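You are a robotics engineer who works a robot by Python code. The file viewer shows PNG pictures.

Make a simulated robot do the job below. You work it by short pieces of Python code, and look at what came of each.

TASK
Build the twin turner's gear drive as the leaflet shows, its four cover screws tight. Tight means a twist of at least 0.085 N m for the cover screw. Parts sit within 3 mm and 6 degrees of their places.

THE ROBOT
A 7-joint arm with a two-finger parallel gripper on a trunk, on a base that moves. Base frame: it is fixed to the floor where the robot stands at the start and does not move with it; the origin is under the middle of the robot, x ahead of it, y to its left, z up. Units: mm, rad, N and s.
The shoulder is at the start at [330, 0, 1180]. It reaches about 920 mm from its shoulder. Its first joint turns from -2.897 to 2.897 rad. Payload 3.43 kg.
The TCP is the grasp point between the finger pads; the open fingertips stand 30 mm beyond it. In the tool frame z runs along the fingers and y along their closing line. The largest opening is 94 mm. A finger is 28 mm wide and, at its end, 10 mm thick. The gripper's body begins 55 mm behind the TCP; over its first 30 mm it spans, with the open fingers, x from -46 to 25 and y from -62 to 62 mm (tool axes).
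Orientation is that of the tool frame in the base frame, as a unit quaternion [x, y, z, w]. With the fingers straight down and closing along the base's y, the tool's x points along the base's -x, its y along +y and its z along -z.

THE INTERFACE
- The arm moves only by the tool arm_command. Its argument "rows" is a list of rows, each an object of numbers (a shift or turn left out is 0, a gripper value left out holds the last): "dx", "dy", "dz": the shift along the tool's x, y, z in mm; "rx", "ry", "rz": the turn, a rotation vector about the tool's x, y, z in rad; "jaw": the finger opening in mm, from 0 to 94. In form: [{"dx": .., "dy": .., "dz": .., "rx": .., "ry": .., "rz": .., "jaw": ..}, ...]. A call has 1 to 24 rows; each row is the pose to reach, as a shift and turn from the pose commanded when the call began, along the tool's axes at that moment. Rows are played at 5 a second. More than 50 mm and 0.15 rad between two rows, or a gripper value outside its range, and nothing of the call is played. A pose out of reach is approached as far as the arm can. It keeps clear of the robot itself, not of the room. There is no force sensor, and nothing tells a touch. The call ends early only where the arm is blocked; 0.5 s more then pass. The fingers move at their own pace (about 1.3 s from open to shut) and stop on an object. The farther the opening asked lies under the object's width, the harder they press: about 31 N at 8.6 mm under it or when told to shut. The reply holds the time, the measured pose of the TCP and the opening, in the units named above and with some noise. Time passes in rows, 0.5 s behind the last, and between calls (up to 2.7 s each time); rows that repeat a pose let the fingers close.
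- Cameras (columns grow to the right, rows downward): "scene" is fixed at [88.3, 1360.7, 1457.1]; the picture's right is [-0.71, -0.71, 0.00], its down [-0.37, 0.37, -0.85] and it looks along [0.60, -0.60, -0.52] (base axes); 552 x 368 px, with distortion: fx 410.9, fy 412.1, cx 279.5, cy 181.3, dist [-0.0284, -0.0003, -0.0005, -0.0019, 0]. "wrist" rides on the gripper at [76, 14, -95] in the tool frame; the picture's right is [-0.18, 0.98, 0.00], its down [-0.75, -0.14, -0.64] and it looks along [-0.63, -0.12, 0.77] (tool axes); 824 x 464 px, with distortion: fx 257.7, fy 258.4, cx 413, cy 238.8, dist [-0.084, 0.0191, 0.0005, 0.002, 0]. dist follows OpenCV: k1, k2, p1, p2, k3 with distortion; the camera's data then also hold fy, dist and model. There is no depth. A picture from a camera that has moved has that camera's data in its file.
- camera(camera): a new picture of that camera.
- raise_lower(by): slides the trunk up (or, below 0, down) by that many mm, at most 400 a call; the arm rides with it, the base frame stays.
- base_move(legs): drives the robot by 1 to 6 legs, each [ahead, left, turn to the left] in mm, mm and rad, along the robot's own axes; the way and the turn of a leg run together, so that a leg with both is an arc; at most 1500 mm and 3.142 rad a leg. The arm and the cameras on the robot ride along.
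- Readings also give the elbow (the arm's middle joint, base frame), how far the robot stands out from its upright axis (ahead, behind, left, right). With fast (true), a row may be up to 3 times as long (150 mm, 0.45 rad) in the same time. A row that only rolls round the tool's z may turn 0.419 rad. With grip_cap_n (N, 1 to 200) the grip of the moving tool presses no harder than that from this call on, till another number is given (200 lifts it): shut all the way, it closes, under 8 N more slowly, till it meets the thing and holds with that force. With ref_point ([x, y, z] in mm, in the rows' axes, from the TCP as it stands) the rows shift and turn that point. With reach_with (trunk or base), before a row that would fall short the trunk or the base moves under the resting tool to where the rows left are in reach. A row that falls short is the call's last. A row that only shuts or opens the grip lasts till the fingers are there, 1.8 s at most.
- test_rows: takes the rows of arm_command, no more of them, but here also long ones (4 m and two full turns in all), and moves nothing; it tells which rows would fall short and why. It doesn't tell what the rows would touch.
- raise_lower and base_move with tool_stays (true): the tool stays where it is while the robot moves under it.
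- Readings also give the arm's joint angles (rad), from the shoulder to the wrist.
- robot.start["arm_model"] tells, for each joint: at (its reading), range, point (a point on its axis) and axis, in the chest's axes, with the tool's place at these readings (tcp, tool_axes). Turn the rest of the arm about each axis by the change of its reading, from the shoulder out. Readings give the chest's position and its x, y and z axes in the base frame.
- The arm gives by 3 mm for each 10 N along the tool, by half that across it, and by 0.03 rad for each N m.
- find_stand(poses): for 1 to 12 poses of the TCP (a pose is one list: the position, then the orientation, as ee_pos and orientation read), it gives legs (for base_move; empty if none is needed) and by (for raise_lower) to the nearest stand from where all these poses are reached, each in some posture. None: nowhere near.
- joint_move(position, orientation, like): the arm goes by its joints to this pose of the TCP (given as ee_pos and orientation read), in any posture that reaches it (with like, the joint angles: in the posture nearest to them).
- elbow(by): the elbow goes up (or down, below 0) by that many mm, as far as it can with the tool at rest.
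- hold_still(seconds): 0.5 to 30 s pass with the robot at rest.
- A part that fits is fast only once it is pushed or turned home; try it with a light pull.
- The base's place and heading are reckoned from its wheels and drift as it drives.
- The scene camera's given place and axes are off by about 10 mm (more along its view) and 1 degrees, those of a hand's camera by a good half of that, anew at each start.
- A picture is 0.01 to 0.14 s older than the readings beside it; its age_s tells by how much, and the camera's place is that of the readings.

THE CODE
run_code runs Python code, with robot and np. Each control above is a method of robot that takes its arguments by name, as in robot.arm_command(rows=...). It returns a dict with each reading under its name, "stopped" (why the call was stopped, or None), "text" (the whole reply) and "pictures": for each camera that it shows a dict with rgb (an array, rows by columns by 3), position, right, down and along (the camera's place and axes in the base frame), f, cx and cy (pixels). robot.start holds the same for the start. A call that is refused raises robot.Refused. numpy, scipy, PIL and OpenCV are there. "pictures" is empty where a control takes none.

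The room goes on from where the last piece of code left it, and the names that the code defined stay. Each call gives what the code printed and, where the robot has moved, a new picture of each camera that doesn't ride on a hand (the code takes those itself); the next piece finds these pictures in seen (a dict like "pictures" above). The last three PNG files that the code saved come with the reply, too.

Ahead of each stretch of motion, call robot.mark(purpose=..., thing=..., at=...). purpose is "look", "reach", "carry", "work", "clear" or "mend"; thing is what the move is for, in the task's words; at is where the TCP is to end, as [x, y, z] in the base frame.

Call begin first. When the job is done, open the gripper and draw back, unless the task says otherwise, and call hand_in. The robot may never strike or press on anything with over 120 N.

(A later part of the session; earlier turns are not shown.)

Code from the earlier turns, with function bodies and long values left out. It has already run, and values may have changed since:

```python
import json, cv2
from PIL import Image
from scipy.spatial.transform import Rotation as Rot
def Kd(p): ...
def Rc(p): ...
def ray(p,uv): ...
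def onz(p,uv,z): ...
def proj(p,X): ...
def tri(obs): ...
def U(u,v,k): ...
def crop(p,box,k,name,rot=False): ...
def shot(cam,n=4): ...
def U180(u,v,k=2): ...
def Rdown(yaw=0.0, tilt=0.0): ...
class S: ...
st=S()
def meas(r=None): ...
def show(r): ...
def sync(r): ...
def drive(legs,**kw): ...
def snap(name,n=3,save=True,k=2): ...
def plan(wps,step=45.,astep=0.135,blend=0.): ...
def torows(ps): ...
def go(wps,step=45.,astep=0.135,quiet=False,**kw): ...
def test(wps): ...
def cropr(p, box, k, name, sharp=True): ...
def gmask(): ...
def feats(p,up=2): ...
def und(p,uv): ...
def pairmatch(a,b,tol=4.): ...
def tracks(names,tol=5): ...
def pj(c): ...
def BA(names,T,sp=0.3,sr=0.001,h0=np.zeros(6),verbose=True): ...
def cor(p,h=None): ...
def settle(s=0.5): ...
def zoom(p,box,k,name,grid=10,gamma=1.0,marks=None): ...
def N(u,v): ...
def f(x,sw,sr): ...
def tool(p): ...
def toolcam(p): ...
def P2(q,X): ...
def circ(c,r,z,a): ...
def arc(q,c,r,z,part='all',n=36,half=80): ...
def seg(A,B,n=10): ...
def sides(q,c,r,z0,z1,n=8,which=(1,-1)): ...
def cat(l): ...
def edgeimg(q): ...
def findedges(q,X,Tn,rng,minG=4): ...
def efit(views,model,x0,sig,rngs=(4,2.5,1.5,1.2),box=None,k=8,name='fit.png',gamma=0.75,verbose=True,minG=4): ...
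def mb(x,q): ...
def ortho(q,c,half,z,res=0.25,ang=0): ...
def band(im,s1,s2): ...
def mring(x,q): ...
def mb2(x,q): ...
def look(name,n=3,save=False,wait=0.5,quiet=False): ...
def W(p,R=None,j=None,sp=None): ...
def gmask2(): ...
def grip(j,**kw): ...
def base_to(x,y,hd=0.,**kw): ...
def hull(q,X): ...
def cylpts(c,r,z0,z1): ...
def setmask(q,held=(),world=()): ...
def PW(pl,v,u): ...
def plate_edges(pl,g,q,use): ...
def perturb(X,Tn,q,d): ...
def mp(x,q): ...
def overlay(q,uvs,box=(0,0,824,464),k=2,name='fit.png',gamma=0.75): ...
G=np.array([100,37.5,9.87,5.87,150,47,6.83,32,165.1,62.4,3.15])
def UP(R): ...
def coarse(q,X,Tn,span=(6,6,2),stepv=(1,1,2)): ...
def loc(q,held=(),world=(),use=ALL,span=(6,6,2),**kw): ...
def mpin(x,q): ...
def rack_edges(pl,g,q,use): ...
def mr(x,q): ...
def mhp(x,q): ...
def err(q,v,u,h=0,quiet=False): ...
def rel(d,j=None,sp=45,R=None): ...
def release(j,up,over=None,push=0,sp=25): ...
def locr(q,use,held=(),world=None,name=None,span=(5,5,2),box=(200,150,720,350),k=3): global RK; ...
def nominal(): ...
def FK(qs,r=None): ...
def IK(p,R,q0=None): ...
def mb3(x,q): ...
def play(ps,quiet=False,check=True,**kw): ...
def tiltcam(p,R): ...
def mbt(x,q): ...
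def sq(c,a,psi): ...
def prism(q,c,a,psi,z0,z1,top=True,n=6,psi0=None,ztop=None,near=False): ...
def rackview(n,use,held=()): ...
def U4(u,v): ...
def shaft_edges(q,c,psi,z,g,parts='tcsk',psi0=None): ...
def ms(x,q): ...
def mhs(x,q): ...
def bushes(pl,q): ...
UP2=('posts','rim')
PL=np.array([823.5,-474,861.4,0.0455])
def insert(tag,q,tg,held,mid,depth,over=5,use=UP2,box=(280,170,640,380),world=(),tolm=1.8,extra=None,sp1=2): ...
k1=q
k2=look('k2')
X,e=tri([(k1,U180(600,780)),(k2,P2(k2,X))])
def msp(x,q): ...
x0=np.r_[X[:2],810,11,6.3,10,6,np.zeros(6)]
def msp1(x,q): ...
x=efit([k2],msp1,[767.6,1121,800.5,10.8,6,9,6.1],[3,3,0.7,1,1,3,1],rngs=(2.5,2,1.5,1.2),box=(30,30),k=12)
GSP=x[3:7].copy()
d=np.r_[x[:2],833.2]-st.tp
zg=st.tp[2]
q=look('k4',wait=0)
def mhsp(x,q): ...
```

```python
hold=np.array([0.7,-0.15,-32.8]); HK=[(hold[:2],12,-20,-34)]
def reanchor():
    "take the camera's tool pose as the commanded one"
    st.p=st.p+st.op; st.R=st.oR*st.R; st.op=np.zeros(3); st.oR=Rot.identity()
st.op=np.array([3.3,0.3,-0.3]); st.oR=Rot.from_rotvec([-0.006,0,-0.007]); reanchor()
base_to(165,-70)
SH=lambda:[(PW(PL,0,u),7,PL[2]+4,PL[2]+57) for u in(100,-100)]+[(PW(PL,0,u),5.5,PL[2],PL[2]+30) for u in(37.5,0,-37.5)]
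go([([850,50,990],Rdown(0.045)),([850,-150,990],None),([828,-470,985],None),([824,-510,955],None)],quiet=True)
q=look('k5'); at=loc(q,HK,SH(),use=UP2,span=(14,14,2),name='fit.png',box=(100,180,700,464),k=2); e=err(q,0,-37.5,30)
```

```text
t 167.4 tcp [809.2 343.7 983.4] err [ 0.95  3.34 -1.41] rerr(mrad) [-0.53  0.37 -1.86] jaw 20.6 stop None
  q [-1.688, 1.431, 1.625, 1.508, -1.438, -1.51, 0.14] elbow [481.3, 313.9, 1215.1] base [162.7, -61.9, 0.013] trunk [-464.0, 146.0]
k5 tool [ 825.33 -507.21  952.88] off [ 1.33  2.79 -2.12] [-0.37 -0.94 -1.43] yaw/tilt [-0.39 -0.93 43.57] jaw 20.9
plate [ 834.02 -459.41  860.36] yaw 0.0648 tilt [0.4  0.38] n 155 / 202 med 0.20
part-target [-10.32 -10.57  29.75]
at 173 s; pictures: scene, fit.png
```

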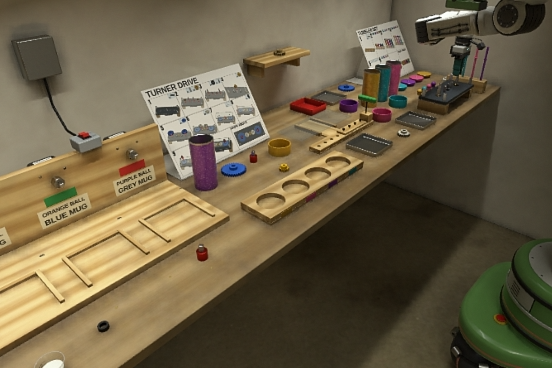

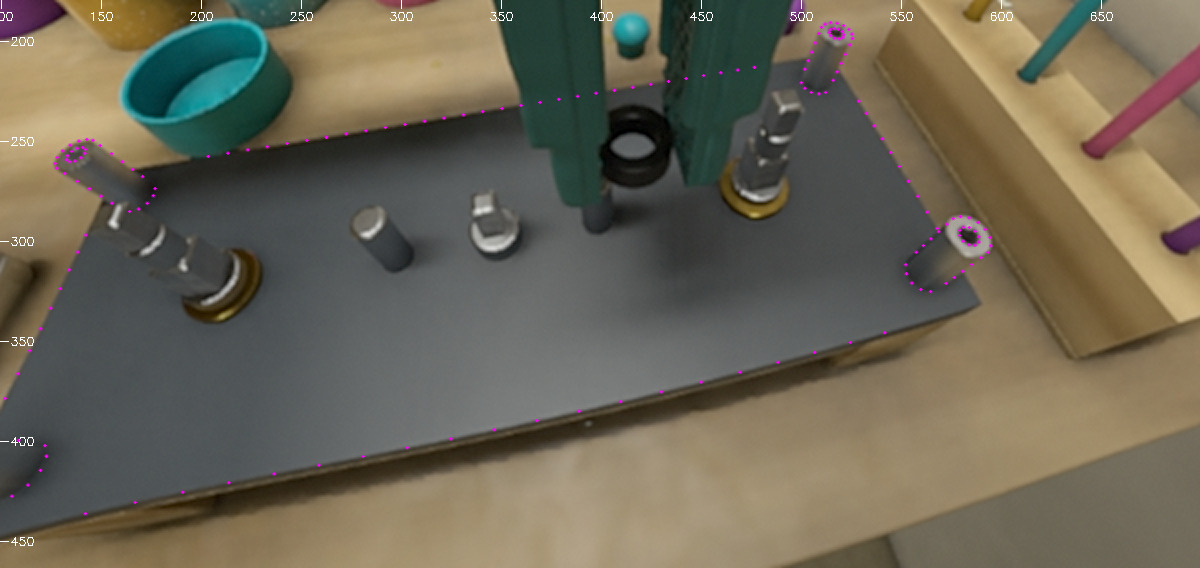

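```python
PLREF=np.array([822.3,-476.3,861.2,0.0445])
def now(p,pl=None):
    pl=PL if pl is None else pl
    d=Rot.from_euler('z',pl[3]-PLREF[3]).apply([p[0]-PLREF[0],p[1]-PLREF[1],0]); return np.r_[pl[:2]+d[:2],p[2:]]
def plateview(q):
    at=q['at']; O=at(0,0,0); A=np.stack([at(1,0,0)-O,at(0,1,0)-O,at(0,0,1)-O],1)
    p={k:v for k,v in q.items() if k!='mask'}; p['position']=A.T@(q['position']-O); p['right'],p['down'],p['along']=(A.T@Rc(q)).T; return p
PLnow=PL.copy(); k5=q; pv=[]
for n in('b13','s10','s12','i4'):
    PL=np.array([823.3,-474.8,861.4,0.0455]); qq=cor(n); loc(qq,use=UP2); pv.append(plateview(qq))
PL=PLnow
for u in(37.5,-37.5):
    efit(pv[:3],lambda x,q:cat([arc(q,x[:2],x[3],x[2]-0.8,'far',half=95,n=30)]),[0,u,30,5.5],[1,1,1,.3],rngs=(2,1.5,1.2),name=None)
xm=efit(pv,lambda x,q:cat([prism(q,x[:2],x[3],x[4],18,x[2]-3,ztop=x[2]-.7,psi0=0),arc(q,[0,0],x[5],x[6]-.5,(60,120),n=40),arc(q,[0,0],x[5],x[6]-.5,(-120,-60),n=40),arc(q,[0,0],x[5],0.3,'near',half=50,n=24)]),[0,0,29,4,0,9.5,10],[.5,.5,2,.3,.1,1,1],rngs=(2.5,2,1.5,1.2),box=(25,30),name='a.png'); print('motor yaw',xm[4])
e=err(k5,0,-37.5,30)
go([rel(-e+[0,0,15],sp=20,R=Rdown(PL[3])),rel(-e+[0,0,5],sp=6)],quiet=True)
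q=look('k6'); at=loc(q,HK,SH(),use=UP2,name='fit.png',box=(300,190,600,340),k=5); e=err(q,0,-37.5,30)
```

```text
plate [ 824.21 -474.92  861.35] yaw 0.0466 tilt [-4.14 -0.87] n 143 / 202 med 0.17
plate [ 823.15 -474.53  861.76] yaw 0.0460 tilt [-4.04  1.86] n 164 / 202 med 0.17
plate [ 822.68 -475.41  861.36] yaw 0.0461 tilt [-4.5   1.83] n 165 / 202 med 0.17
plate [ 821.32 -475.95  860.44] yaw 0.0445 tilt [-3.19 -0.92] n 142 / 202 med 0.20
fit [-0.29 37.78 30.75  4.82] sd [0.09 0.09 0.24 0.08] med px 0.18 n 43 / 45
fit [ -0.41 -36.24  31.56   5.22] sd [0.1  0.17 0.17 0.09] med px 0.07 n 42 / 45
fit [-0.2   0.01 28.59  3.65 -0.12  8.76  9.39] sd [0.08 0.06 0.17 0.05 0.03 0.04 0.24] med px 0.22 n 146 / 176
motor yaw -0.12074925871844111
part-target [-10.32 -10.57  29.75]
k6 tool [ 835.81 -496.26  928.19] off [ 1.48  3.17 -2.06] [-0.84  1.55  0.87] yaw/tilt [-0.79  1.58 65.66] jaw 20.9
plate [ 833.74 -457.65  860.55] yaw 0.0663 tilt [-4.49  2.4 ] n 133 / 202 med 0.17
part-target [ 0.55 -0.76  4.97]
at 174 s; pictures: scene, a.png, fit.png
```

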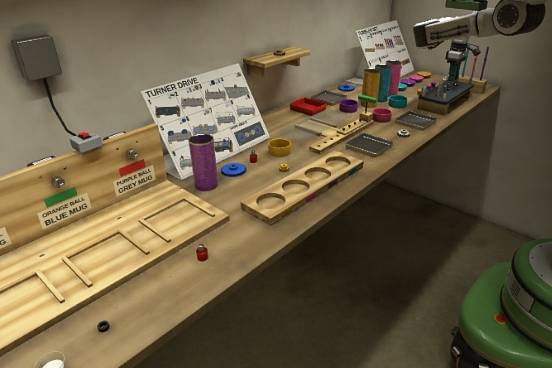

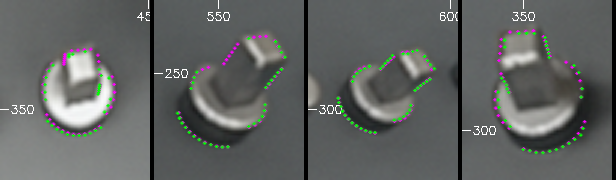

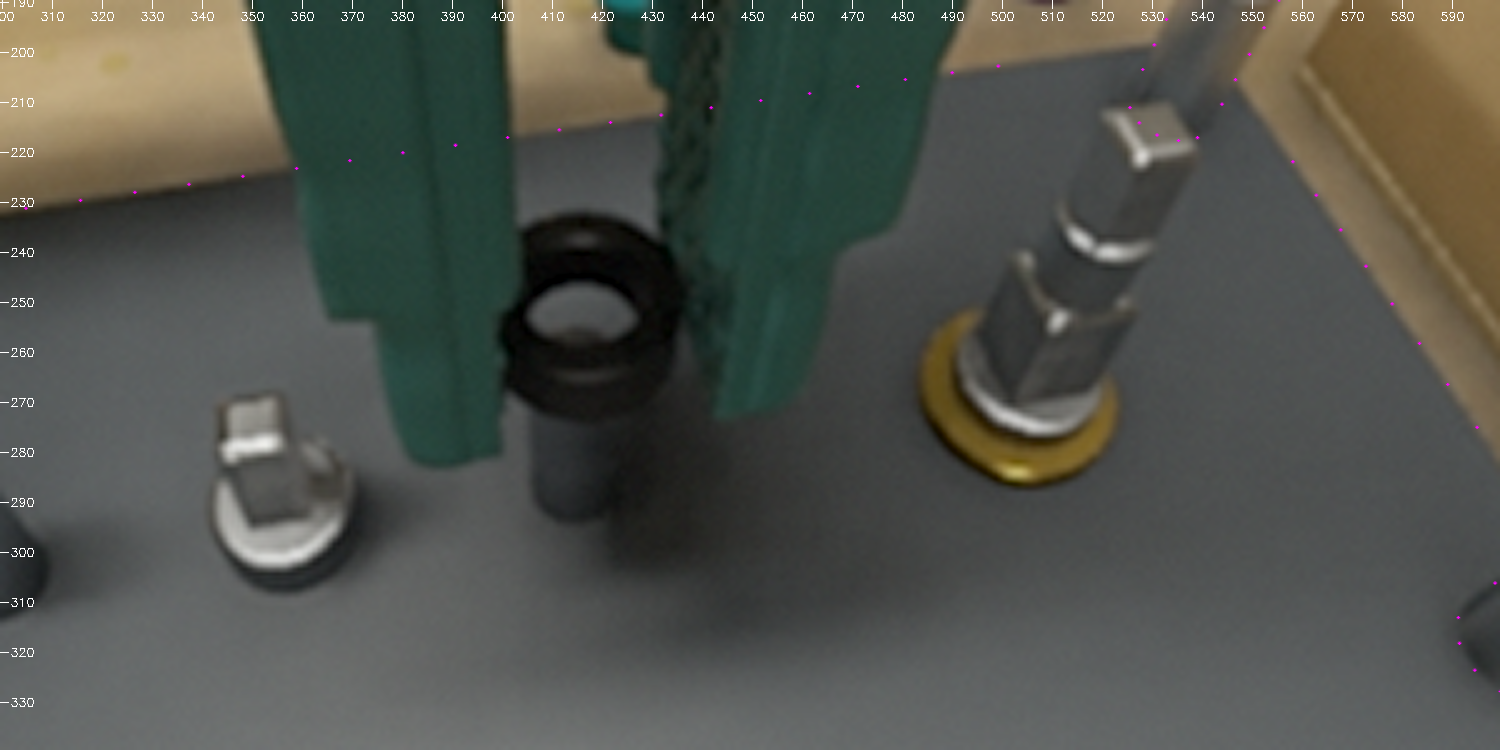

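```python
robot.mark(purpose='work',thing='spacer',at=[836,-495,893])
q,ok=insert('k7',q,(0,-37.5,30),HK,6,30,over=3,world=SH())
```

```text
plate [ 833.28 -457.74  861.07] yaw 0.0639 tilt [-4.04  1.86] n 127 / 202 med 0.17
part-target [-0.93 -0.25 -6.2 ]
plate [ 833.19 -458.27  860.49] yaw 0.0639 tilt [-3.96  2.97] n 106 / 202 med 0.17
part-target [ -0.64  -0.36 -29.7 ]
at 178 s; pictures: scene, fit.png
```

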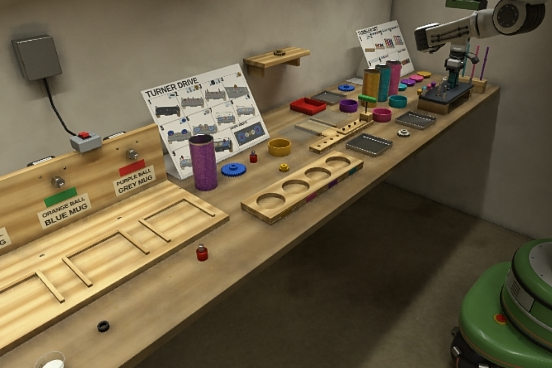

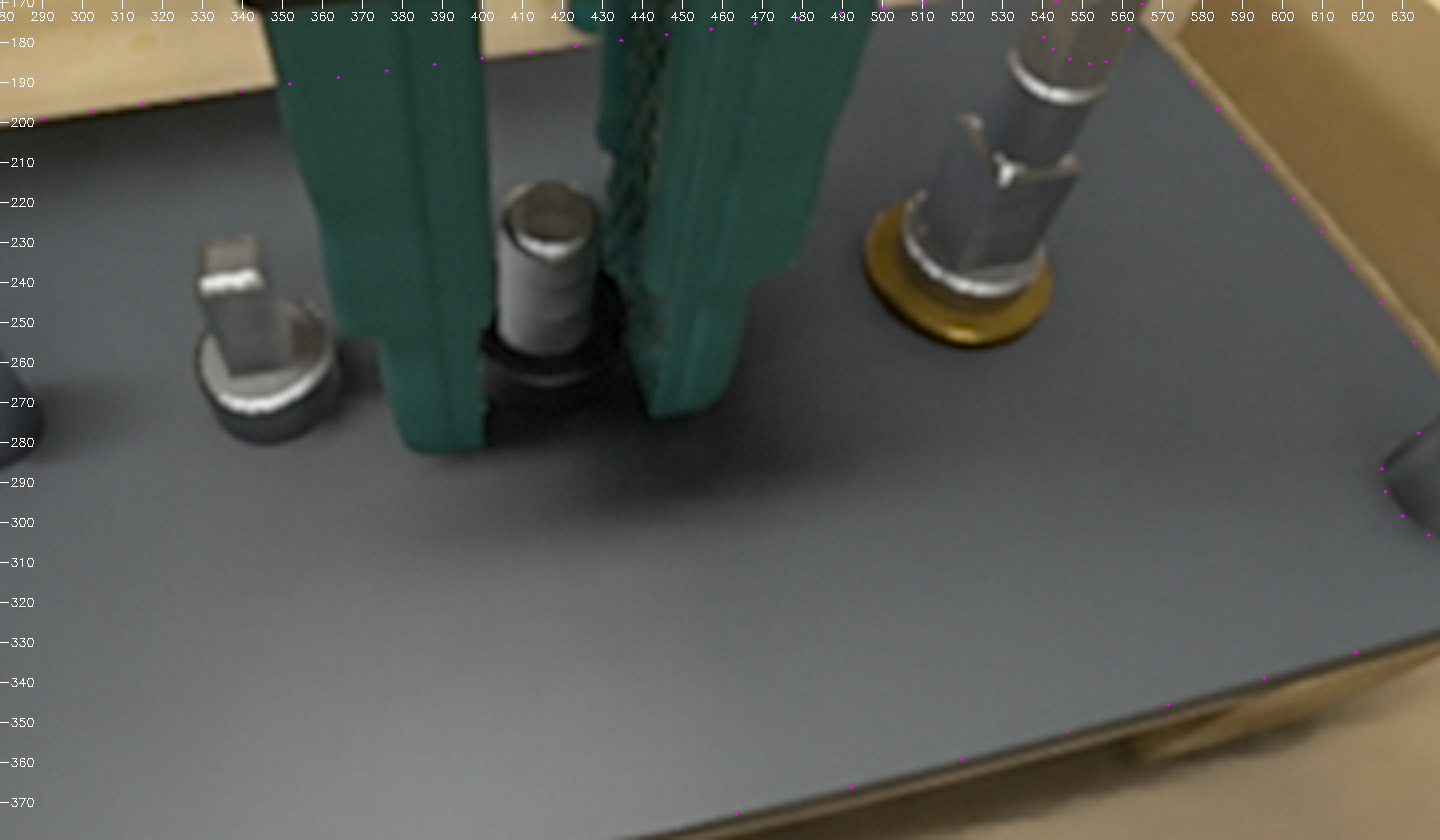

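```python
robot.mark(purpose='clear',thing='spacer',at=[836,-495,975])
go(release(28,75,3),quiet=True)
robot.mark(purpose='reach',thing='spacer',at=[728,1223,833])
go([([845,-400,990],None),([850,-150,990],None,34),([850,50,985],None),([760,370,965],None)],quiet=True)
base_to(130,720)
q=look('k8',save=True); X=onz(q,P2(q,np.array([728,1223,808.])),808)
```

```text
t 190.7 tcp [ 735.4 1163.9  964. ] err [ 1.18  2.86 -0.98] rerr(mrad) [ 1.8   0.06 -3.  ] jaw 34.1 stop None
  q [-1.801, 1.419, 1.667, 1.513, -1.422, -1.466, 0.222] elbow [417.0, 1102.5, 1209.0] base [137.2, 734.1, 0.005] trunk [-464.0, 146.0]
k8 tool [ 735.32 1162.57  964.71] off [ 1.1   1.52 -0.28] [ 0.47 -1.49 -3.34] yaw/tilt [ 0.62 -1.51 57.65] jaw 34.1
at 191 s; pictures: scene, k8.png
```

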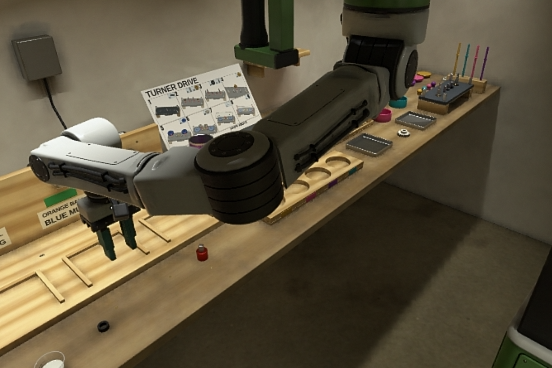

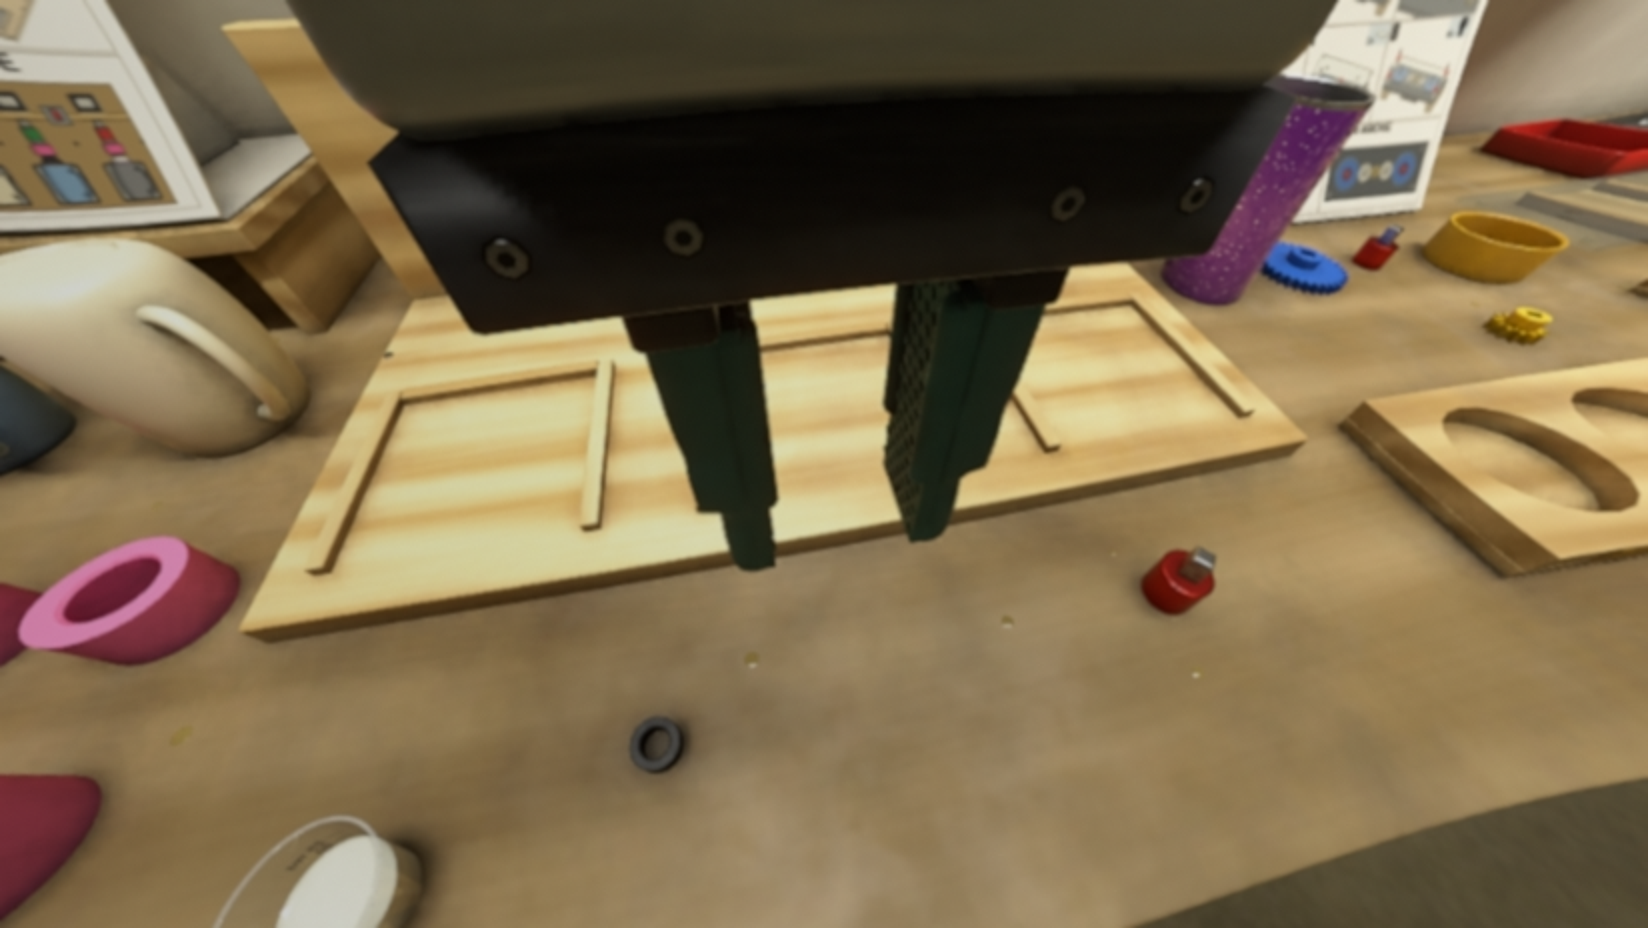

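```python
X=onz(q,U180(656,743),809); print(X,'cup',onz(q,U180(380,900),800),onz(q,U180(340,820),840))
go([W([X[0],X[1],880],Rdown(0.05),34)],quiet=True); k9=look('k9'); setmask(k9); k9['i']=0
x0=np.r_[X[:2],800.5,GSP]; d=coarse(k9,*msp1(x0,k9),span=(6,6,0),stepv=(.5,.5,1)); x0[:3]+=d
x=efit([k9],msp1,x0,[3,3,0.7,.1,.1,.2,.1],rngs=(2.5,2,1.5,1.2),box=(30,30),k=8,name='a.png')
d=np.r_[x[:2],x[2]+32.7]-st.tp; print(d); assert np.hypot(d[0],d[1])<8
go([rel([d[0],d[1],-25],sp=15),rel(d,sp=8),rel(d,10)],quiet=True)
q=look('k10',wait=0); zg=st.tp[2]
robot.mark(purpose='carry',thing='spacer',at=[830,-422,895])
go([rel([0,0,40],sp=20),([780,1130,985],None)],quiet=True); q=look('k11',wait=0)
xh=efit([toolcam('k11')],mhsp,[0,-0.15,x[2]-zg],[2,.12,0.9],rngs=(3,2,1.5,1.2),box=(40,35),k=8)
```

```text
[ 707.95 1241.54  809.  ] cup [ 663.63 1349.79  800.  ] [ 687.13 1346.14  840.  ]
k9 tool [ 707.24 1243.49  880.77] off [0.39 3.47 0.49] [-2.14 -1.99 -4.42] yaw/tilt [-2.62 -0.43 48.92] jaw 34.1
fit [ 708.04 1243.49  800.52   10.83    6.45    8.6     6.45] sd [0.3  0.08 0.63 0.06 0.09 0.18 0.1 ] med px 0.10 n 45 / 54
[  0.8    0.01 -47.55]
k10 tool [ 708.49 1243.69  832.84] off [0.84 3.67 0.11] [-2.83 -0.27 -3.54] yaw/tilt [-3.26  1.3  49.8 ] jaw 21.0
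k11 tool [ 780.16 1132.24  985.75] off [0.16 2.24 0.75] [-2.16  2.07 -3.7 ] yaw/tilt [-2.53  3.63 49.64] jaw 21.0
fit [  0.04  -0.14 -33.53] sd [0.22 0.08 0.34] med px 0.19 n 52 / 54
at 197 s; pictures: scene, a.png, fit.png
```

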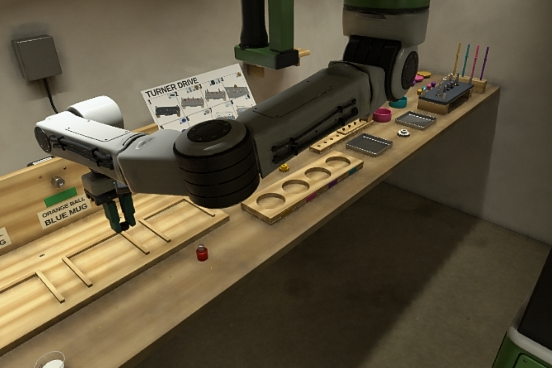

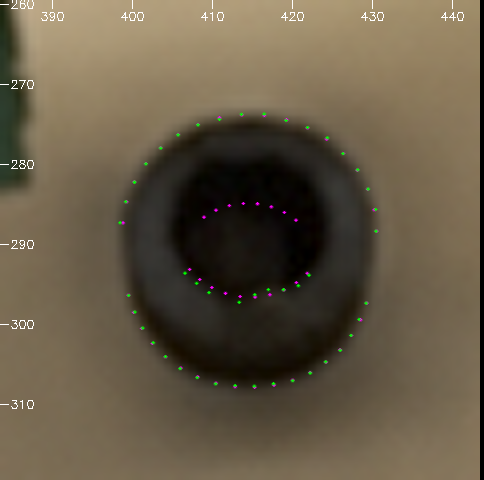

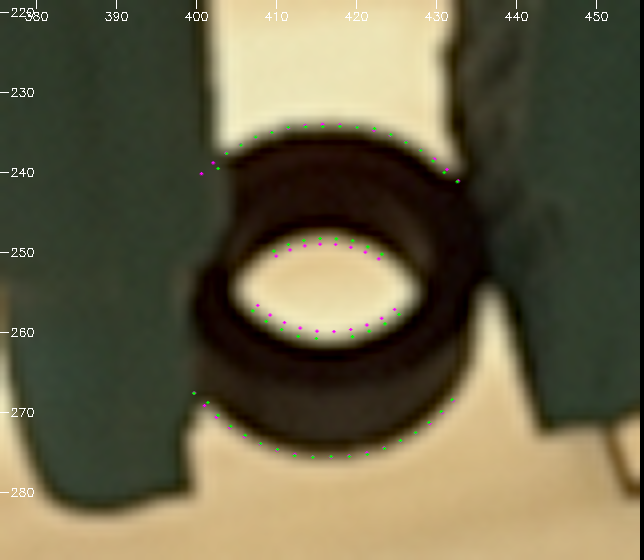

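```python
hold=np.array([-0.1,-0.14,-33.5]); HK=[(hold[:2],12,-20,-35)]
st.op=np.array([0.4,3,0.3]); st.oR=Rot.from_rotvec([-0.002,0,-0.0035]); reanchor()
base_to(215,30)
c=PW(PL,0,37.5)
go([([870,100,990],Rdown(0.06)),([880,-100,990],None),([c[0]+5,c[1]+40,985],None),([c[0],c[1]-3,955],None)],quiet=True)
def locwide(q,held=(),world=None,use=UP2,span=(24,24,2),**kw):
    "first look after a drive: search also over the heading"
    global PL
    setmask(q,held,()); P0=PL.copy(); best=None
    for dy in(-0.02,0,0.02):
        pl=P0+[0,0,0,dy]; X,Tn=plate_edges(pl,G,q,use); d=coarse(q,X,Tn,span=(span[0],span[1],0),stepv=(1.5,1.5,1)); pl=pl+np.r_[d,0]
        E=findedges(q,*plate_edges(pl,G,q,use),2); sc=E[2].sum()
        if best is None or sc>best[0]: best=(sc,pl)
    PL=best[1]; loc(q,held,SH() if world is None else world,use=use,span=(3,3,2)); return loc(q,held,SH() if world is None else world,use=use,span=(1,1,0),**kw)
q=look('k12'); at=locwide(q,HK,name='fit.png',box=(100,180,824,464),k=2); e=err(q,0,37.5,30)
```

```text
t 201.4 tcp [863.5 426.  984.8] err [-0.32 -0.85 -0.71] rerr(mrad) [ 0.31  0.35 -1.95] jaw 21.0 stop None
  q [-1.693, 1.433, 1.627, 1.52, -1.436, -1.51, 0.124] elbow [533.7, 397.0, 1216.2] base [208.7, 29.3, 0.006] trunk [-464.0, 146.0]
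k12 tool [ 827.5  -424.14  953.5 ] off [-3.29 -0.29 -1.5 ] [-0.24 -3.92  2.57] yaw/tilt [-0.35 -3.91 62.57] jaw 21.0
plate [ 847.45 -445.53  861.45] yaw 0.0795 tilt [-0.93  1.26] n 152 / 202 med 0.20
plate [ 847.48 -445.53  861.47] yaw 0.0794 tilt [-0.92  1.44] n 152 / 202 med 0.17
part-target [-16.74 -16.01  28.68]
at 207 s; pictures: scene, fit.png
```

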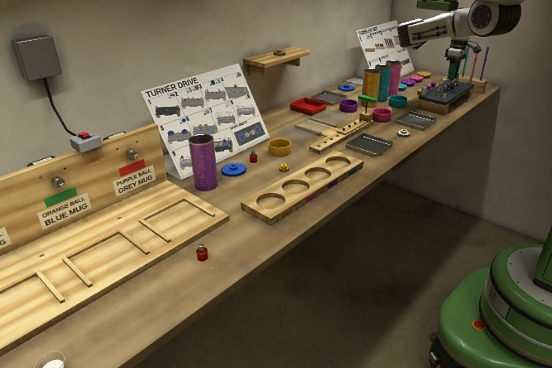

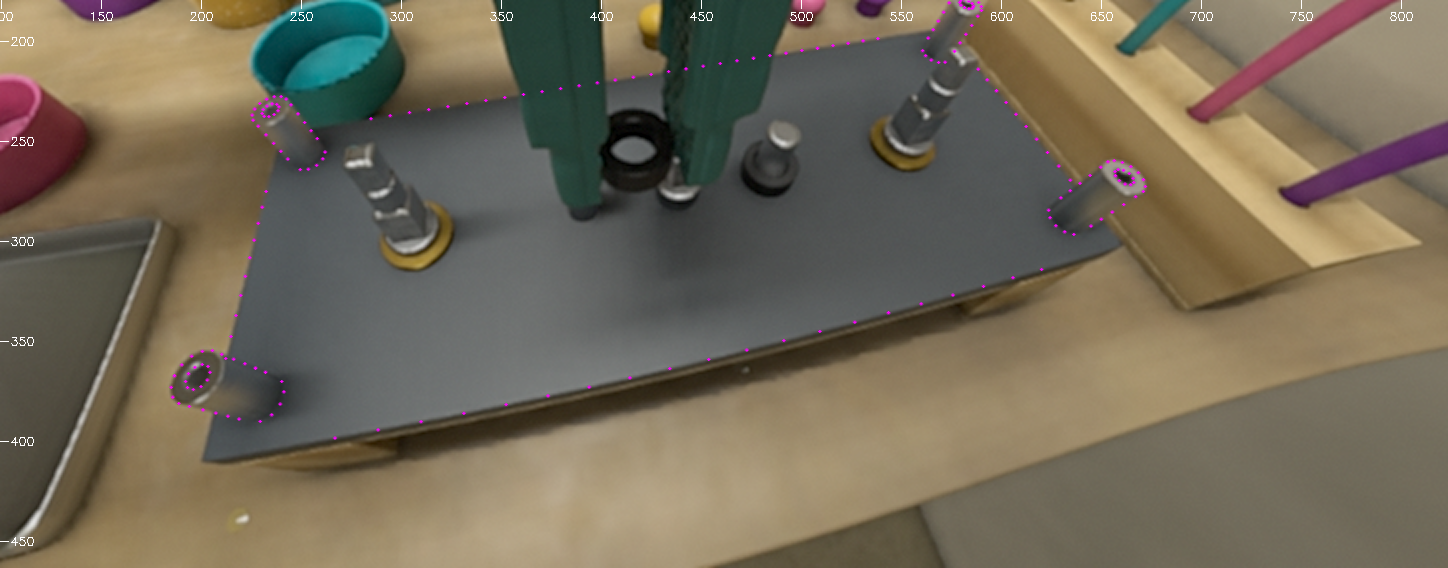

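```python
go([rel(-e+[0,0,15],sp=20,R=st.oR.inv()*Rdown(PL[3])),rel(-e+[0,0,5],sp=6)],quiet=True)
q=look('k13'); at=loc(q,HK,SH(),use=UP2); e=err(q,0,37.5,30)
assert np.hypot(e[0],e[1])<3 and e[2]>2.5
robot.mark(purpose='work',thing='spacer',at=[845,-408,895])
q,ok=insert('k14',q,(0,37.5,30),HK,6,30,over=3,world=SH())
```

```text
k13 tool [ 845.11 -409.9   929.84] off [-2.43 -2.06 -1.49] [-3.55 -1.41 -0.84] yaw/tilt [-3.21  2.63 76.03] jaw 21.0
plate [ 847.78 -446.96  861.85] yaw 0.0791 tilt [-4.48  0.26] n 161 / 202 med 0.17
part-target [ 0.15 -0.    4.45]
plate [ 848.01 -445.46  861.81] yaw 0.0784 tilt [-1.83 -0.75] n 161 / 202 med 0.17
part-target [ 0.08 -0.28 -5.51]
plate [ 847.75 -446.83  861.85] yaw 0.0804 tilt [-2.84  1.06] n 144 / 202 med 0.20
part-target [  0.15  -0.31 -30.16]
at 211 s; pictures: scene, fit.png
```

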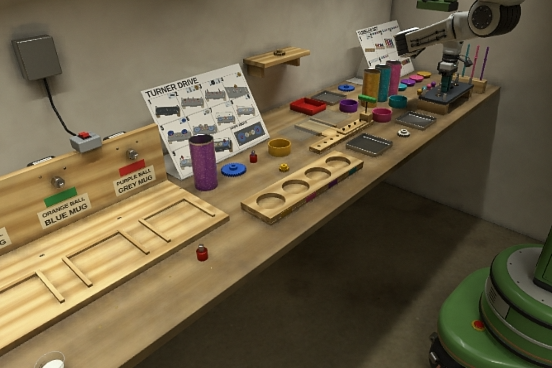

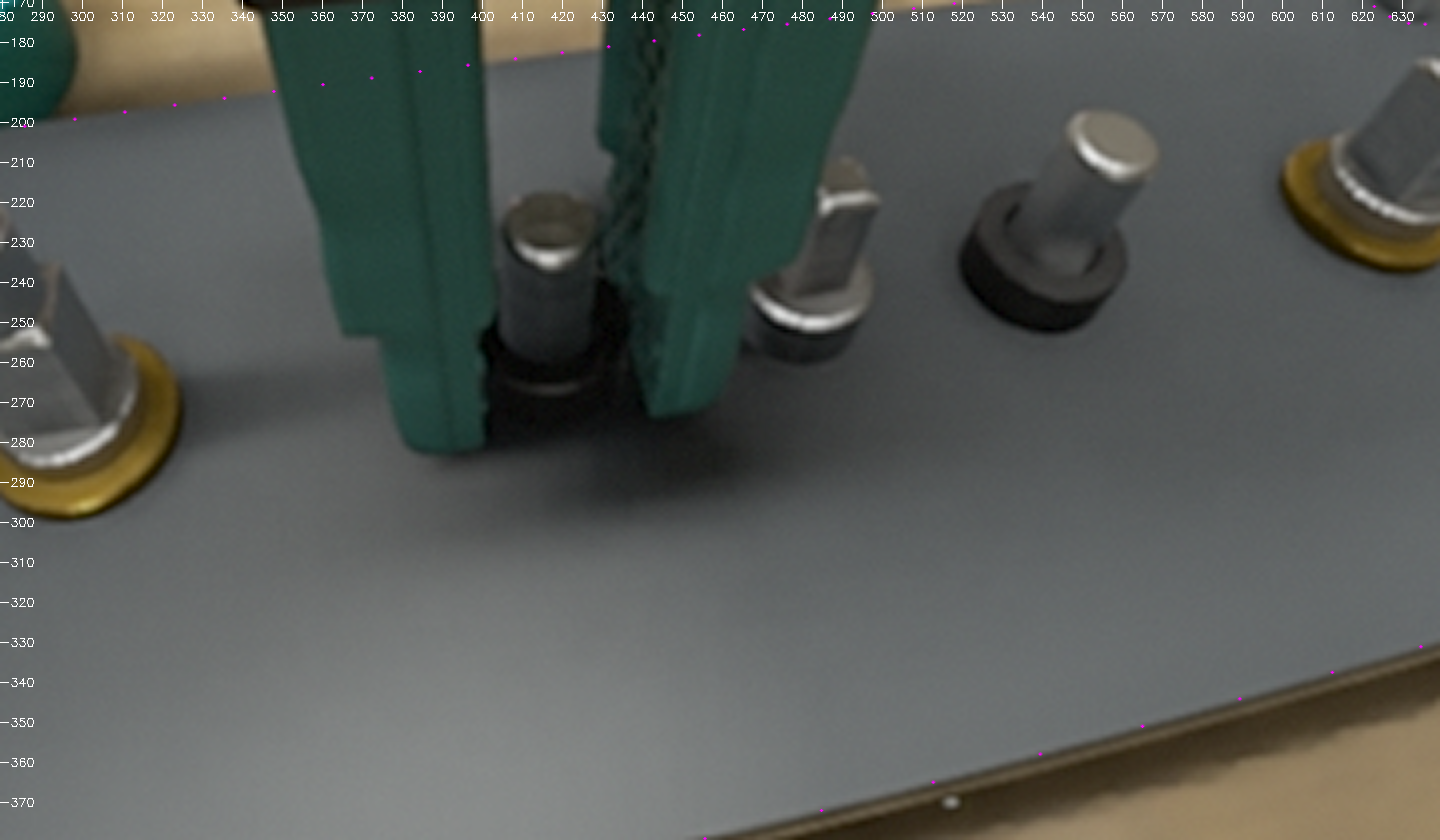

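```python
def enh(im,g=0.75,s=3):
    im=im.astype(np.float32); im=im+0.8*(im-cv2.GaussianBlur(im,(0,0),s)); return (255*(np.clip(im,0,255)/255)**g).astype(np.uint8)
def cross(im):
    im=im.copy(); h,w=im.shape[:2]; cv2.line(im,(w//2,0),(w//2,h),(255,0,255),1); cv2.line(im,(0,h//2),(w,h//2),(255,0,255),1); return im
print(tri([(cor('v6'),U180(1163,687)),(cor('v7'),U180(1273,430)),(cor('c1'),U180(895,567)),(cor('g1'),U180(1356,333))]),tri([(cor('r1'),U180(45,690)),(cor('r2'),U180(256,689)),(cor('r3'),U180(107,664))]))
row1=np.hstack([cross(enh(ortho(cor(n),(924.5,501),24,819,0.12))) for n in('v6','v7','c1','r2')])
pv2=[pv[0],pv[2],pv[3],plateview(k5)]
row2=np.hstack([cross(enh(ortho(p,(0,0),12,28.5,0.06))) for p in pv2])
row3=np.hstack([cross(enh(ortho(cor(n),(1044,619),48,819,0.24))) for n in('v2','v5','v6','c2')])
Image.fromarray(np.vstack([row1,row2,row3])).save('a.png')
```

```text
(array([923.09, 504.11, 820.22]), [1.1, 0.4, 0.9, 1.2]) (array([921.93, 500.39, 819.54]), [1.2, 1.2, 1.0])
at 211 s; pictures: a.png
```

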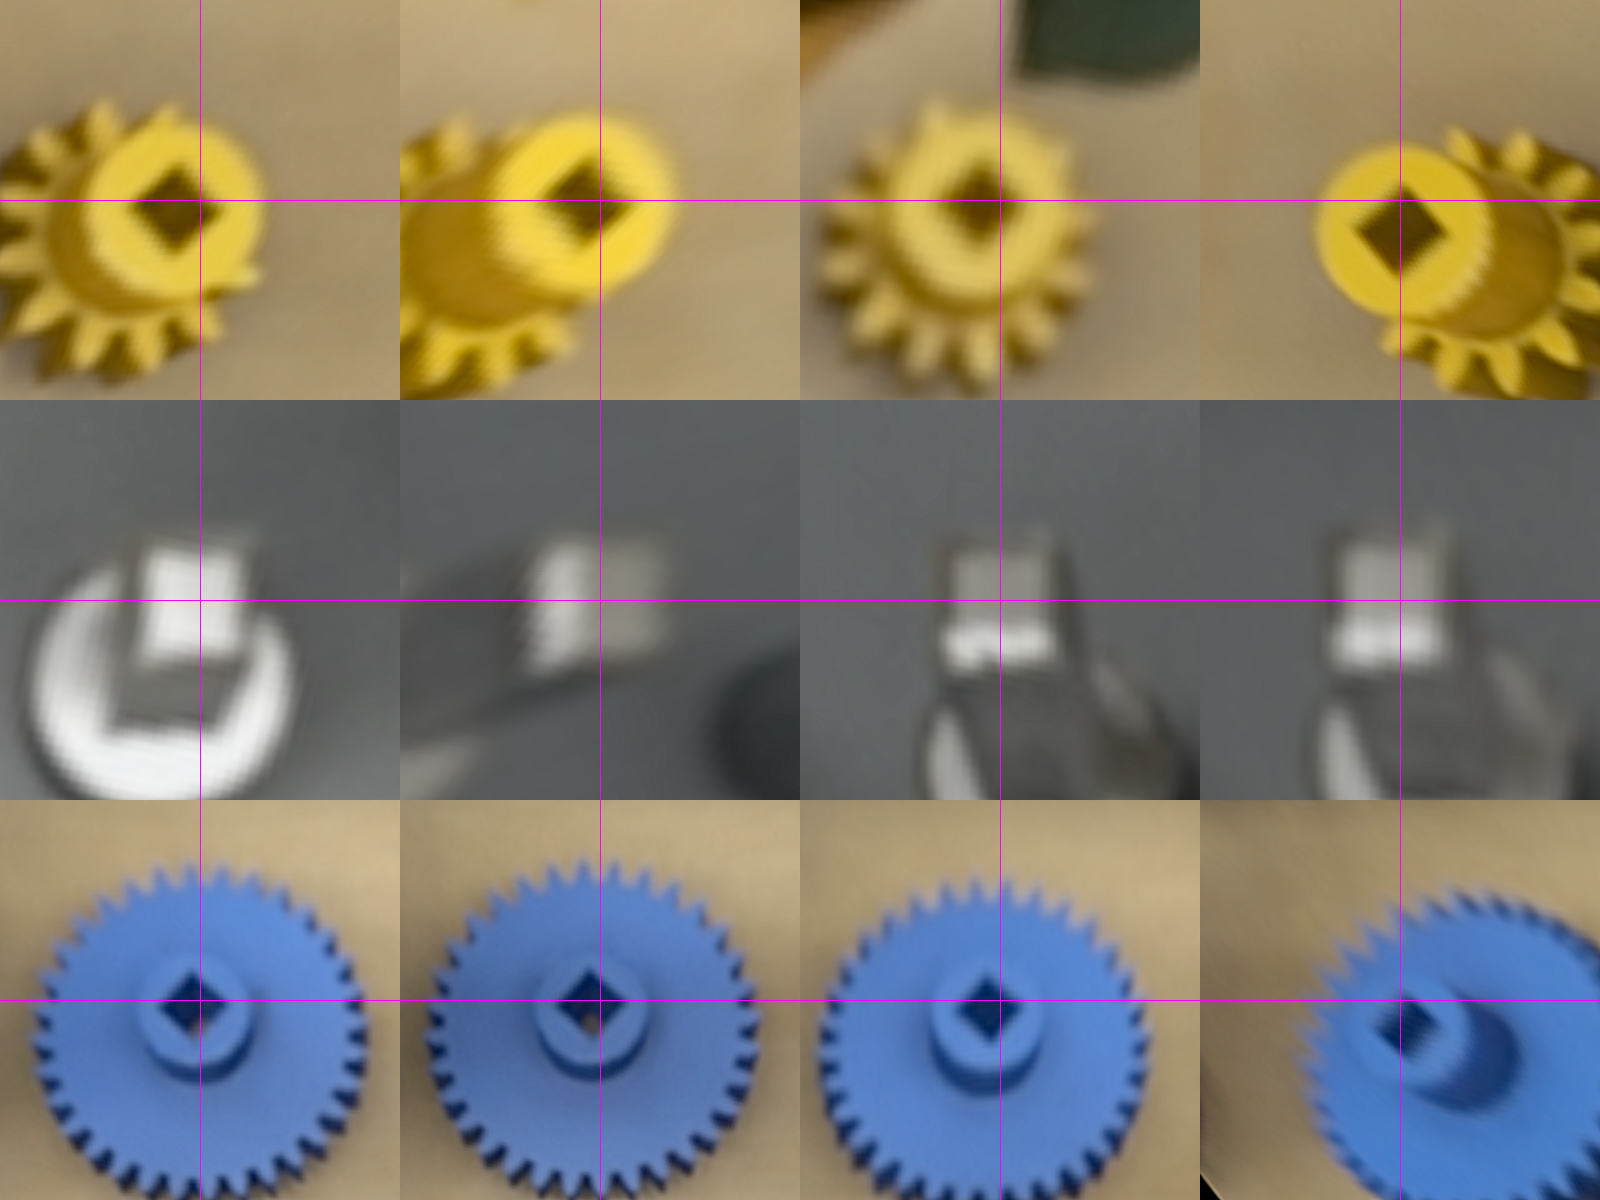

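```python
robot.mark(purpose='clear',thing='spacer',at=[845,-408,975])
go(release(28,75,3),quiet=True)
X=now([922.5,502,820.]); print(X)
robot.mark(purpose='reach',thing='pinion',at=[X[0],X[1],842])
yw=PL[3]-0.044-0.72
st.op=np.array([-2,-1,-1]); st.oR=Rot.from_rotvec([-0.002,0,0])
go([([860,-300,990],None),([880,-100,990],None,34),([880,150,985],Rdown(0)),([X[0]-15,X[1]-90,940],Rdown(yw*0.75))],quiet=True); n1=look('n1',wait=0.5)
go([W([X[0],X[1],885],Rdown(yw),34)],quiet=True); n2=look('n2',save=True)
Image.fromarray(np.hstack([cross(enh(ortho(p,X,24,z,0.12))) for p in(n1,n2) for z in(820,810)])).save('a.png')
```

```text
[912.77 534.44 820.  ]
n1 tool [896.2  442.82 938.06] off [-1.57 -1.62 -1.94] [-2.76  1.29 -0.68] yaw/tilt [  -3.03    0.55 -513.38] jaw 34.1
n2 tool [913.83 534.42 885.67] off [-0.51 -1.64 -1.27] [1.67 4.77 2.46] yaw/tilt [   3.07    4.86 -680.48] jaw 34.1
at 221 s; pictures: scene, n2.png, a.png
```

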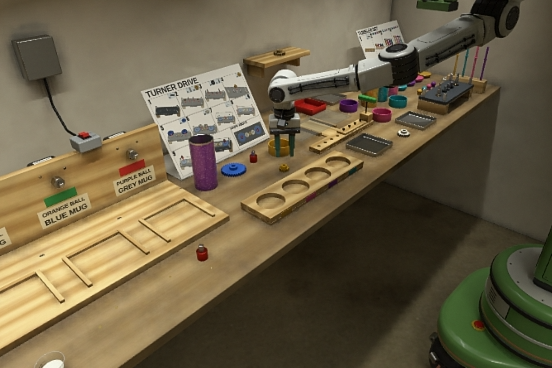

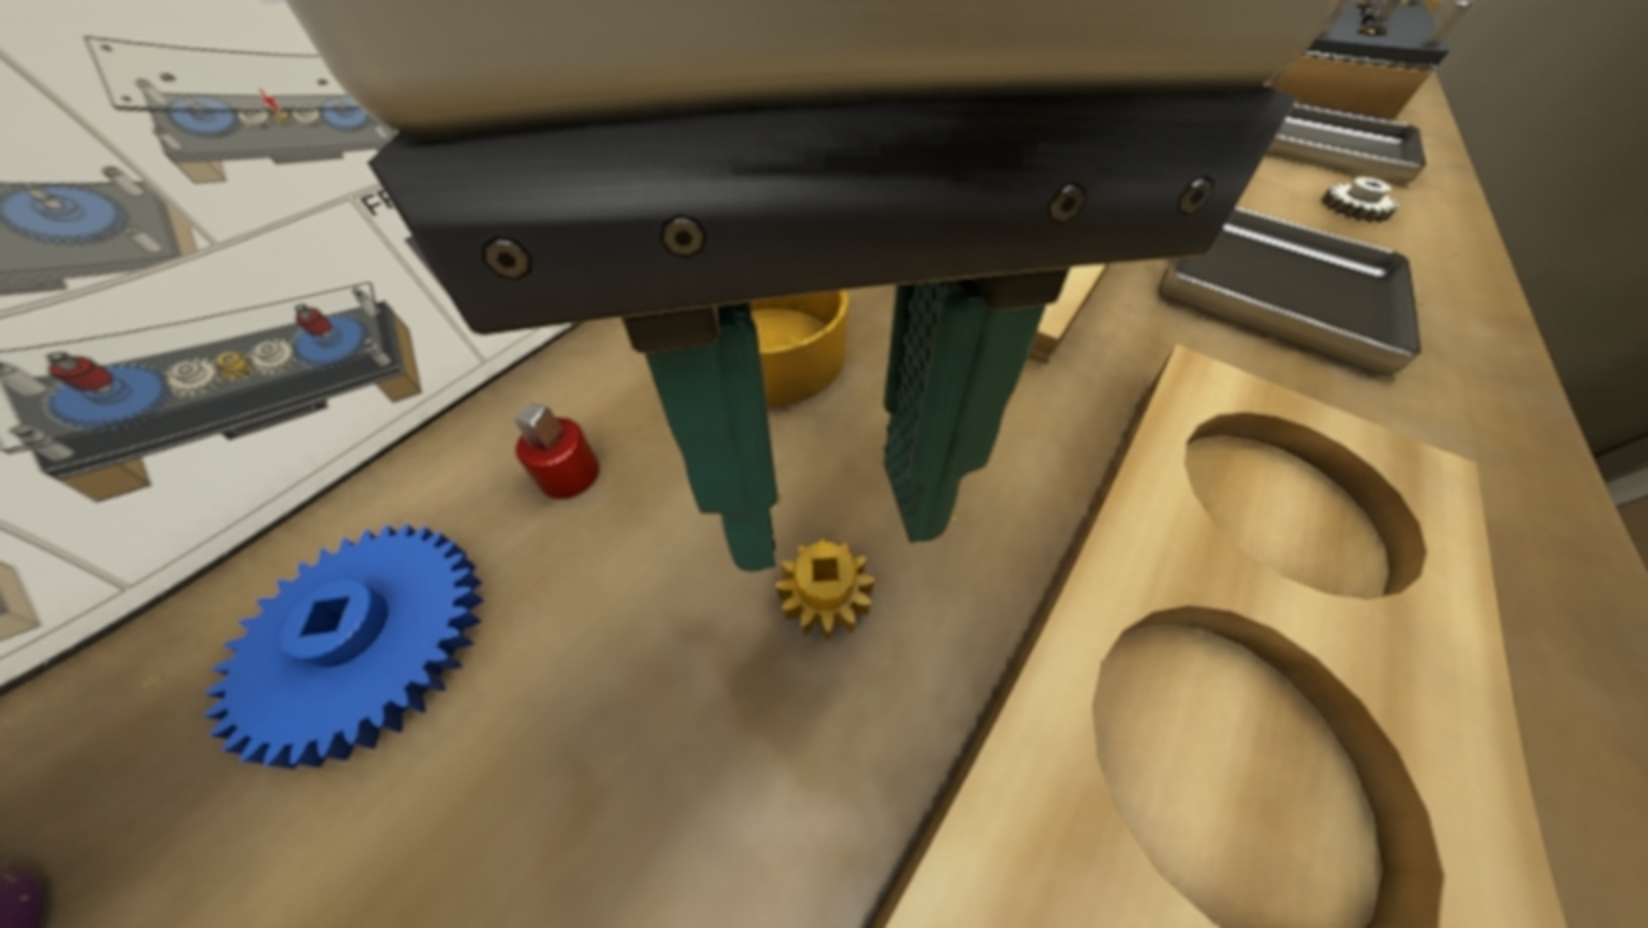

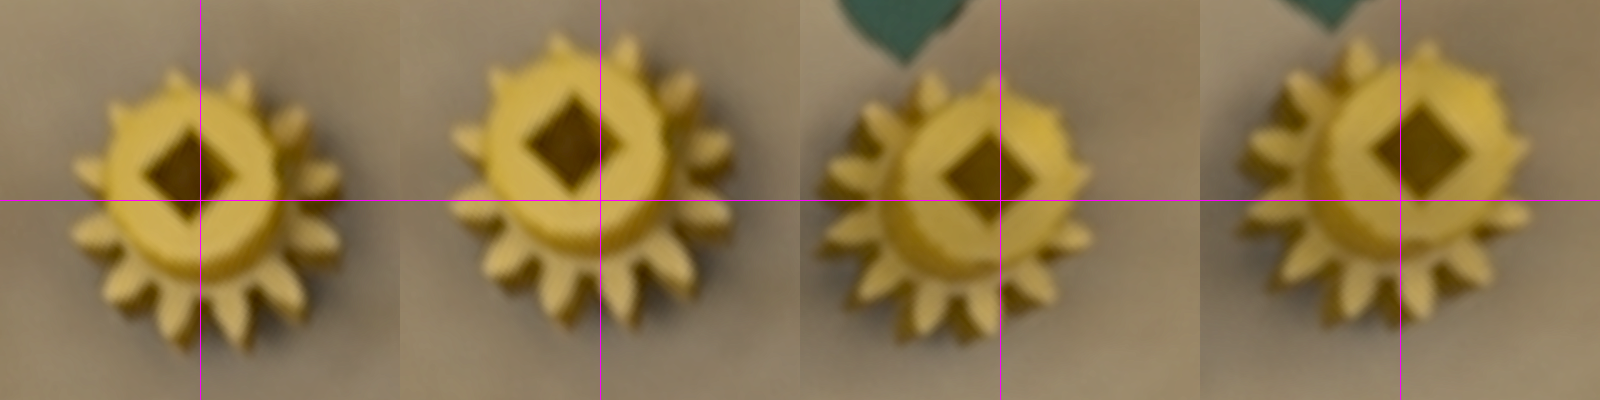

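```python
def occluded(q,X,c,r,z0,z1):
    "is the sight line to X cut by the upright cylinder"
    o=q['position']; out=np.zeros(len(X),bool)
    for z in np.linspace(z0,z1,6):
        f=(z-X[:,2])/(o[2]-X[:,2]); P=X+f[:,None]*(o-X); out|=(f>0)&(np.hypot(P[:,0]-c[0],P[:,1]-c[1])<r)
    return out
def teeth(c,psi,z,n,g,keep=None):
    w0,w1=g; rp=n*1.25; o=[]
    for k in range(n):
        a=psi+2*np.pi*k/n; er=np.array([np.cos(a),np.sin(a)]); et=np.array([-er[1],er[0]])
        for s in(1,-1): o.append(seg([*(c[:2]+er*(rp-0.8)+s*w0*et),z],[*(c[:2]+er*(rp+1.6)+s*w1*et),z],2))
    X,Tn=cat(o); return (X,Tn) if keep is None else (X[keep],Tn[keep])
def sqedges(c,a,psi,z,n=4):
    C=sq(c,a,psi); return cat([seg([*(C[k]+.22*(C[(k+1)%4]-C[k])),z],[*(C[k]+.78*(C[(k+1)%4]-C[k])),z],n) for k in range(4)])
def gear_edges(q,c,psi,z,n,g):
    "z: hub top; g: hub radius, bore half width or radius, hub height, tooth half widths"
    rh,a,hh,w0,w1=g; c=np.array(c[:2])
    o=[teeth(c,psi,z-hh,n,(w0,w1),q.get('keep')),arc(q,c,rh,z-.2,'all',n=30)]
    o.append(arc(q,c,a,z,'all',n=20) if n==18 else sqedges(c,a,psi,z))
    return cat(o)
def setkeep(q,c,psi,z,n,g):
    X,_=teeth(np.array(c[:2]),psi,z-g[2],n,g[3:5]); q['keep']=~occluded(q,X,c,g[0]+1,z-g[2],z)
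def gearfit(vs,n,x0,sig,name='fit.png',span=(4,4,0),box=None,pert=0.8,scan=True,rngs=(2,1.5,1.2,1.0),k=8):
    x0=np.array(x0,float); nv=len(vs)
    for i,q in enumerate(vs): q['i']=i; setkeep(q,x0[:2],x0[3],x0[2],n,x0[4:9])
    def m(x,q):
        X,Tn=gear_edges(q,x[:2],x[3],x[2],n,x[4:9]); return X+(x[9+3*q['i']:12+3*q['i']] if nv>1 else 0),Tn
    q=vs[-1]; xx=np.r_[x0,np.zeros(3*nv)]
    for it in range(2):
        hub=cat([arc(q,x0[:2],x0[4],x0[2]-.2,'all',n=30),arc(q,x0[:2],x0[5],x0[2],'all',n=20) if n==18 else sqedges(x0[:2],x0[5],x0[3],x0[2])])
        if it==0: x0[:3]+=coarse(q,*hub,span=span,stepv=(.4,.4,1))
        if scan and it==0:
            ps=x0[3]+np.linspace(-1,1,21)*np.pi/n; sc=[]
            for p in ps:
                setkeep(q,x0[:2],p,x0[2],n,x0[4:9]); X,Tn=teeth(x0[:2],p,x0[2]-x0[6],n,x0[7:9],q['keep']); e,nn,w=findedges(q,X,Tn,1.5); r=((P2(q,X)-e)*nn).sum(1); sc.append((w*np.exp(-r**2/.5)).sum()/len(w))
            x0[3]=ps[np.argmax(sc)]
    for q in vs: setkeep(q,x0[:2],x0[3],x0[2],n,x0[4:9])
    x=efit(vs,m,np.r_[x0,np.zeros(3*nv if nv>1 else 0)],list(sig)+([pert]*3*nv if nv>1 else []),rngs=rngs,name=name,box=box,k=k)
    print('psi deg %.2f'%np.degrees(x[3])); return x
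setmask(n1);setmask(n2)
xg=gearfit([n1,n2],12,[X[0]+2.7,X[1]+1.3,820,-0.80,10.5,4.2,10,1.9,0.9],[2,2,2,.1,1,.5,1,.5,.5],box=(35,35),k=11)
```

```text
fit [915.53 535.73 820.1   -0.81  10.13   4.17   9.86   1.83   0.97   0.22
  -0.07  -0.07  -0.15   0.07   0.09] sd [0.69 0.56 1.35 0.   0.09 0.06 0.16 0.07 0.07 0.57 0.66 0.7  0.56 0.66
 0.67] med px 0.12 n 159 / 172
psi deg -46.28
at 221 s; pictures: fit.png
```

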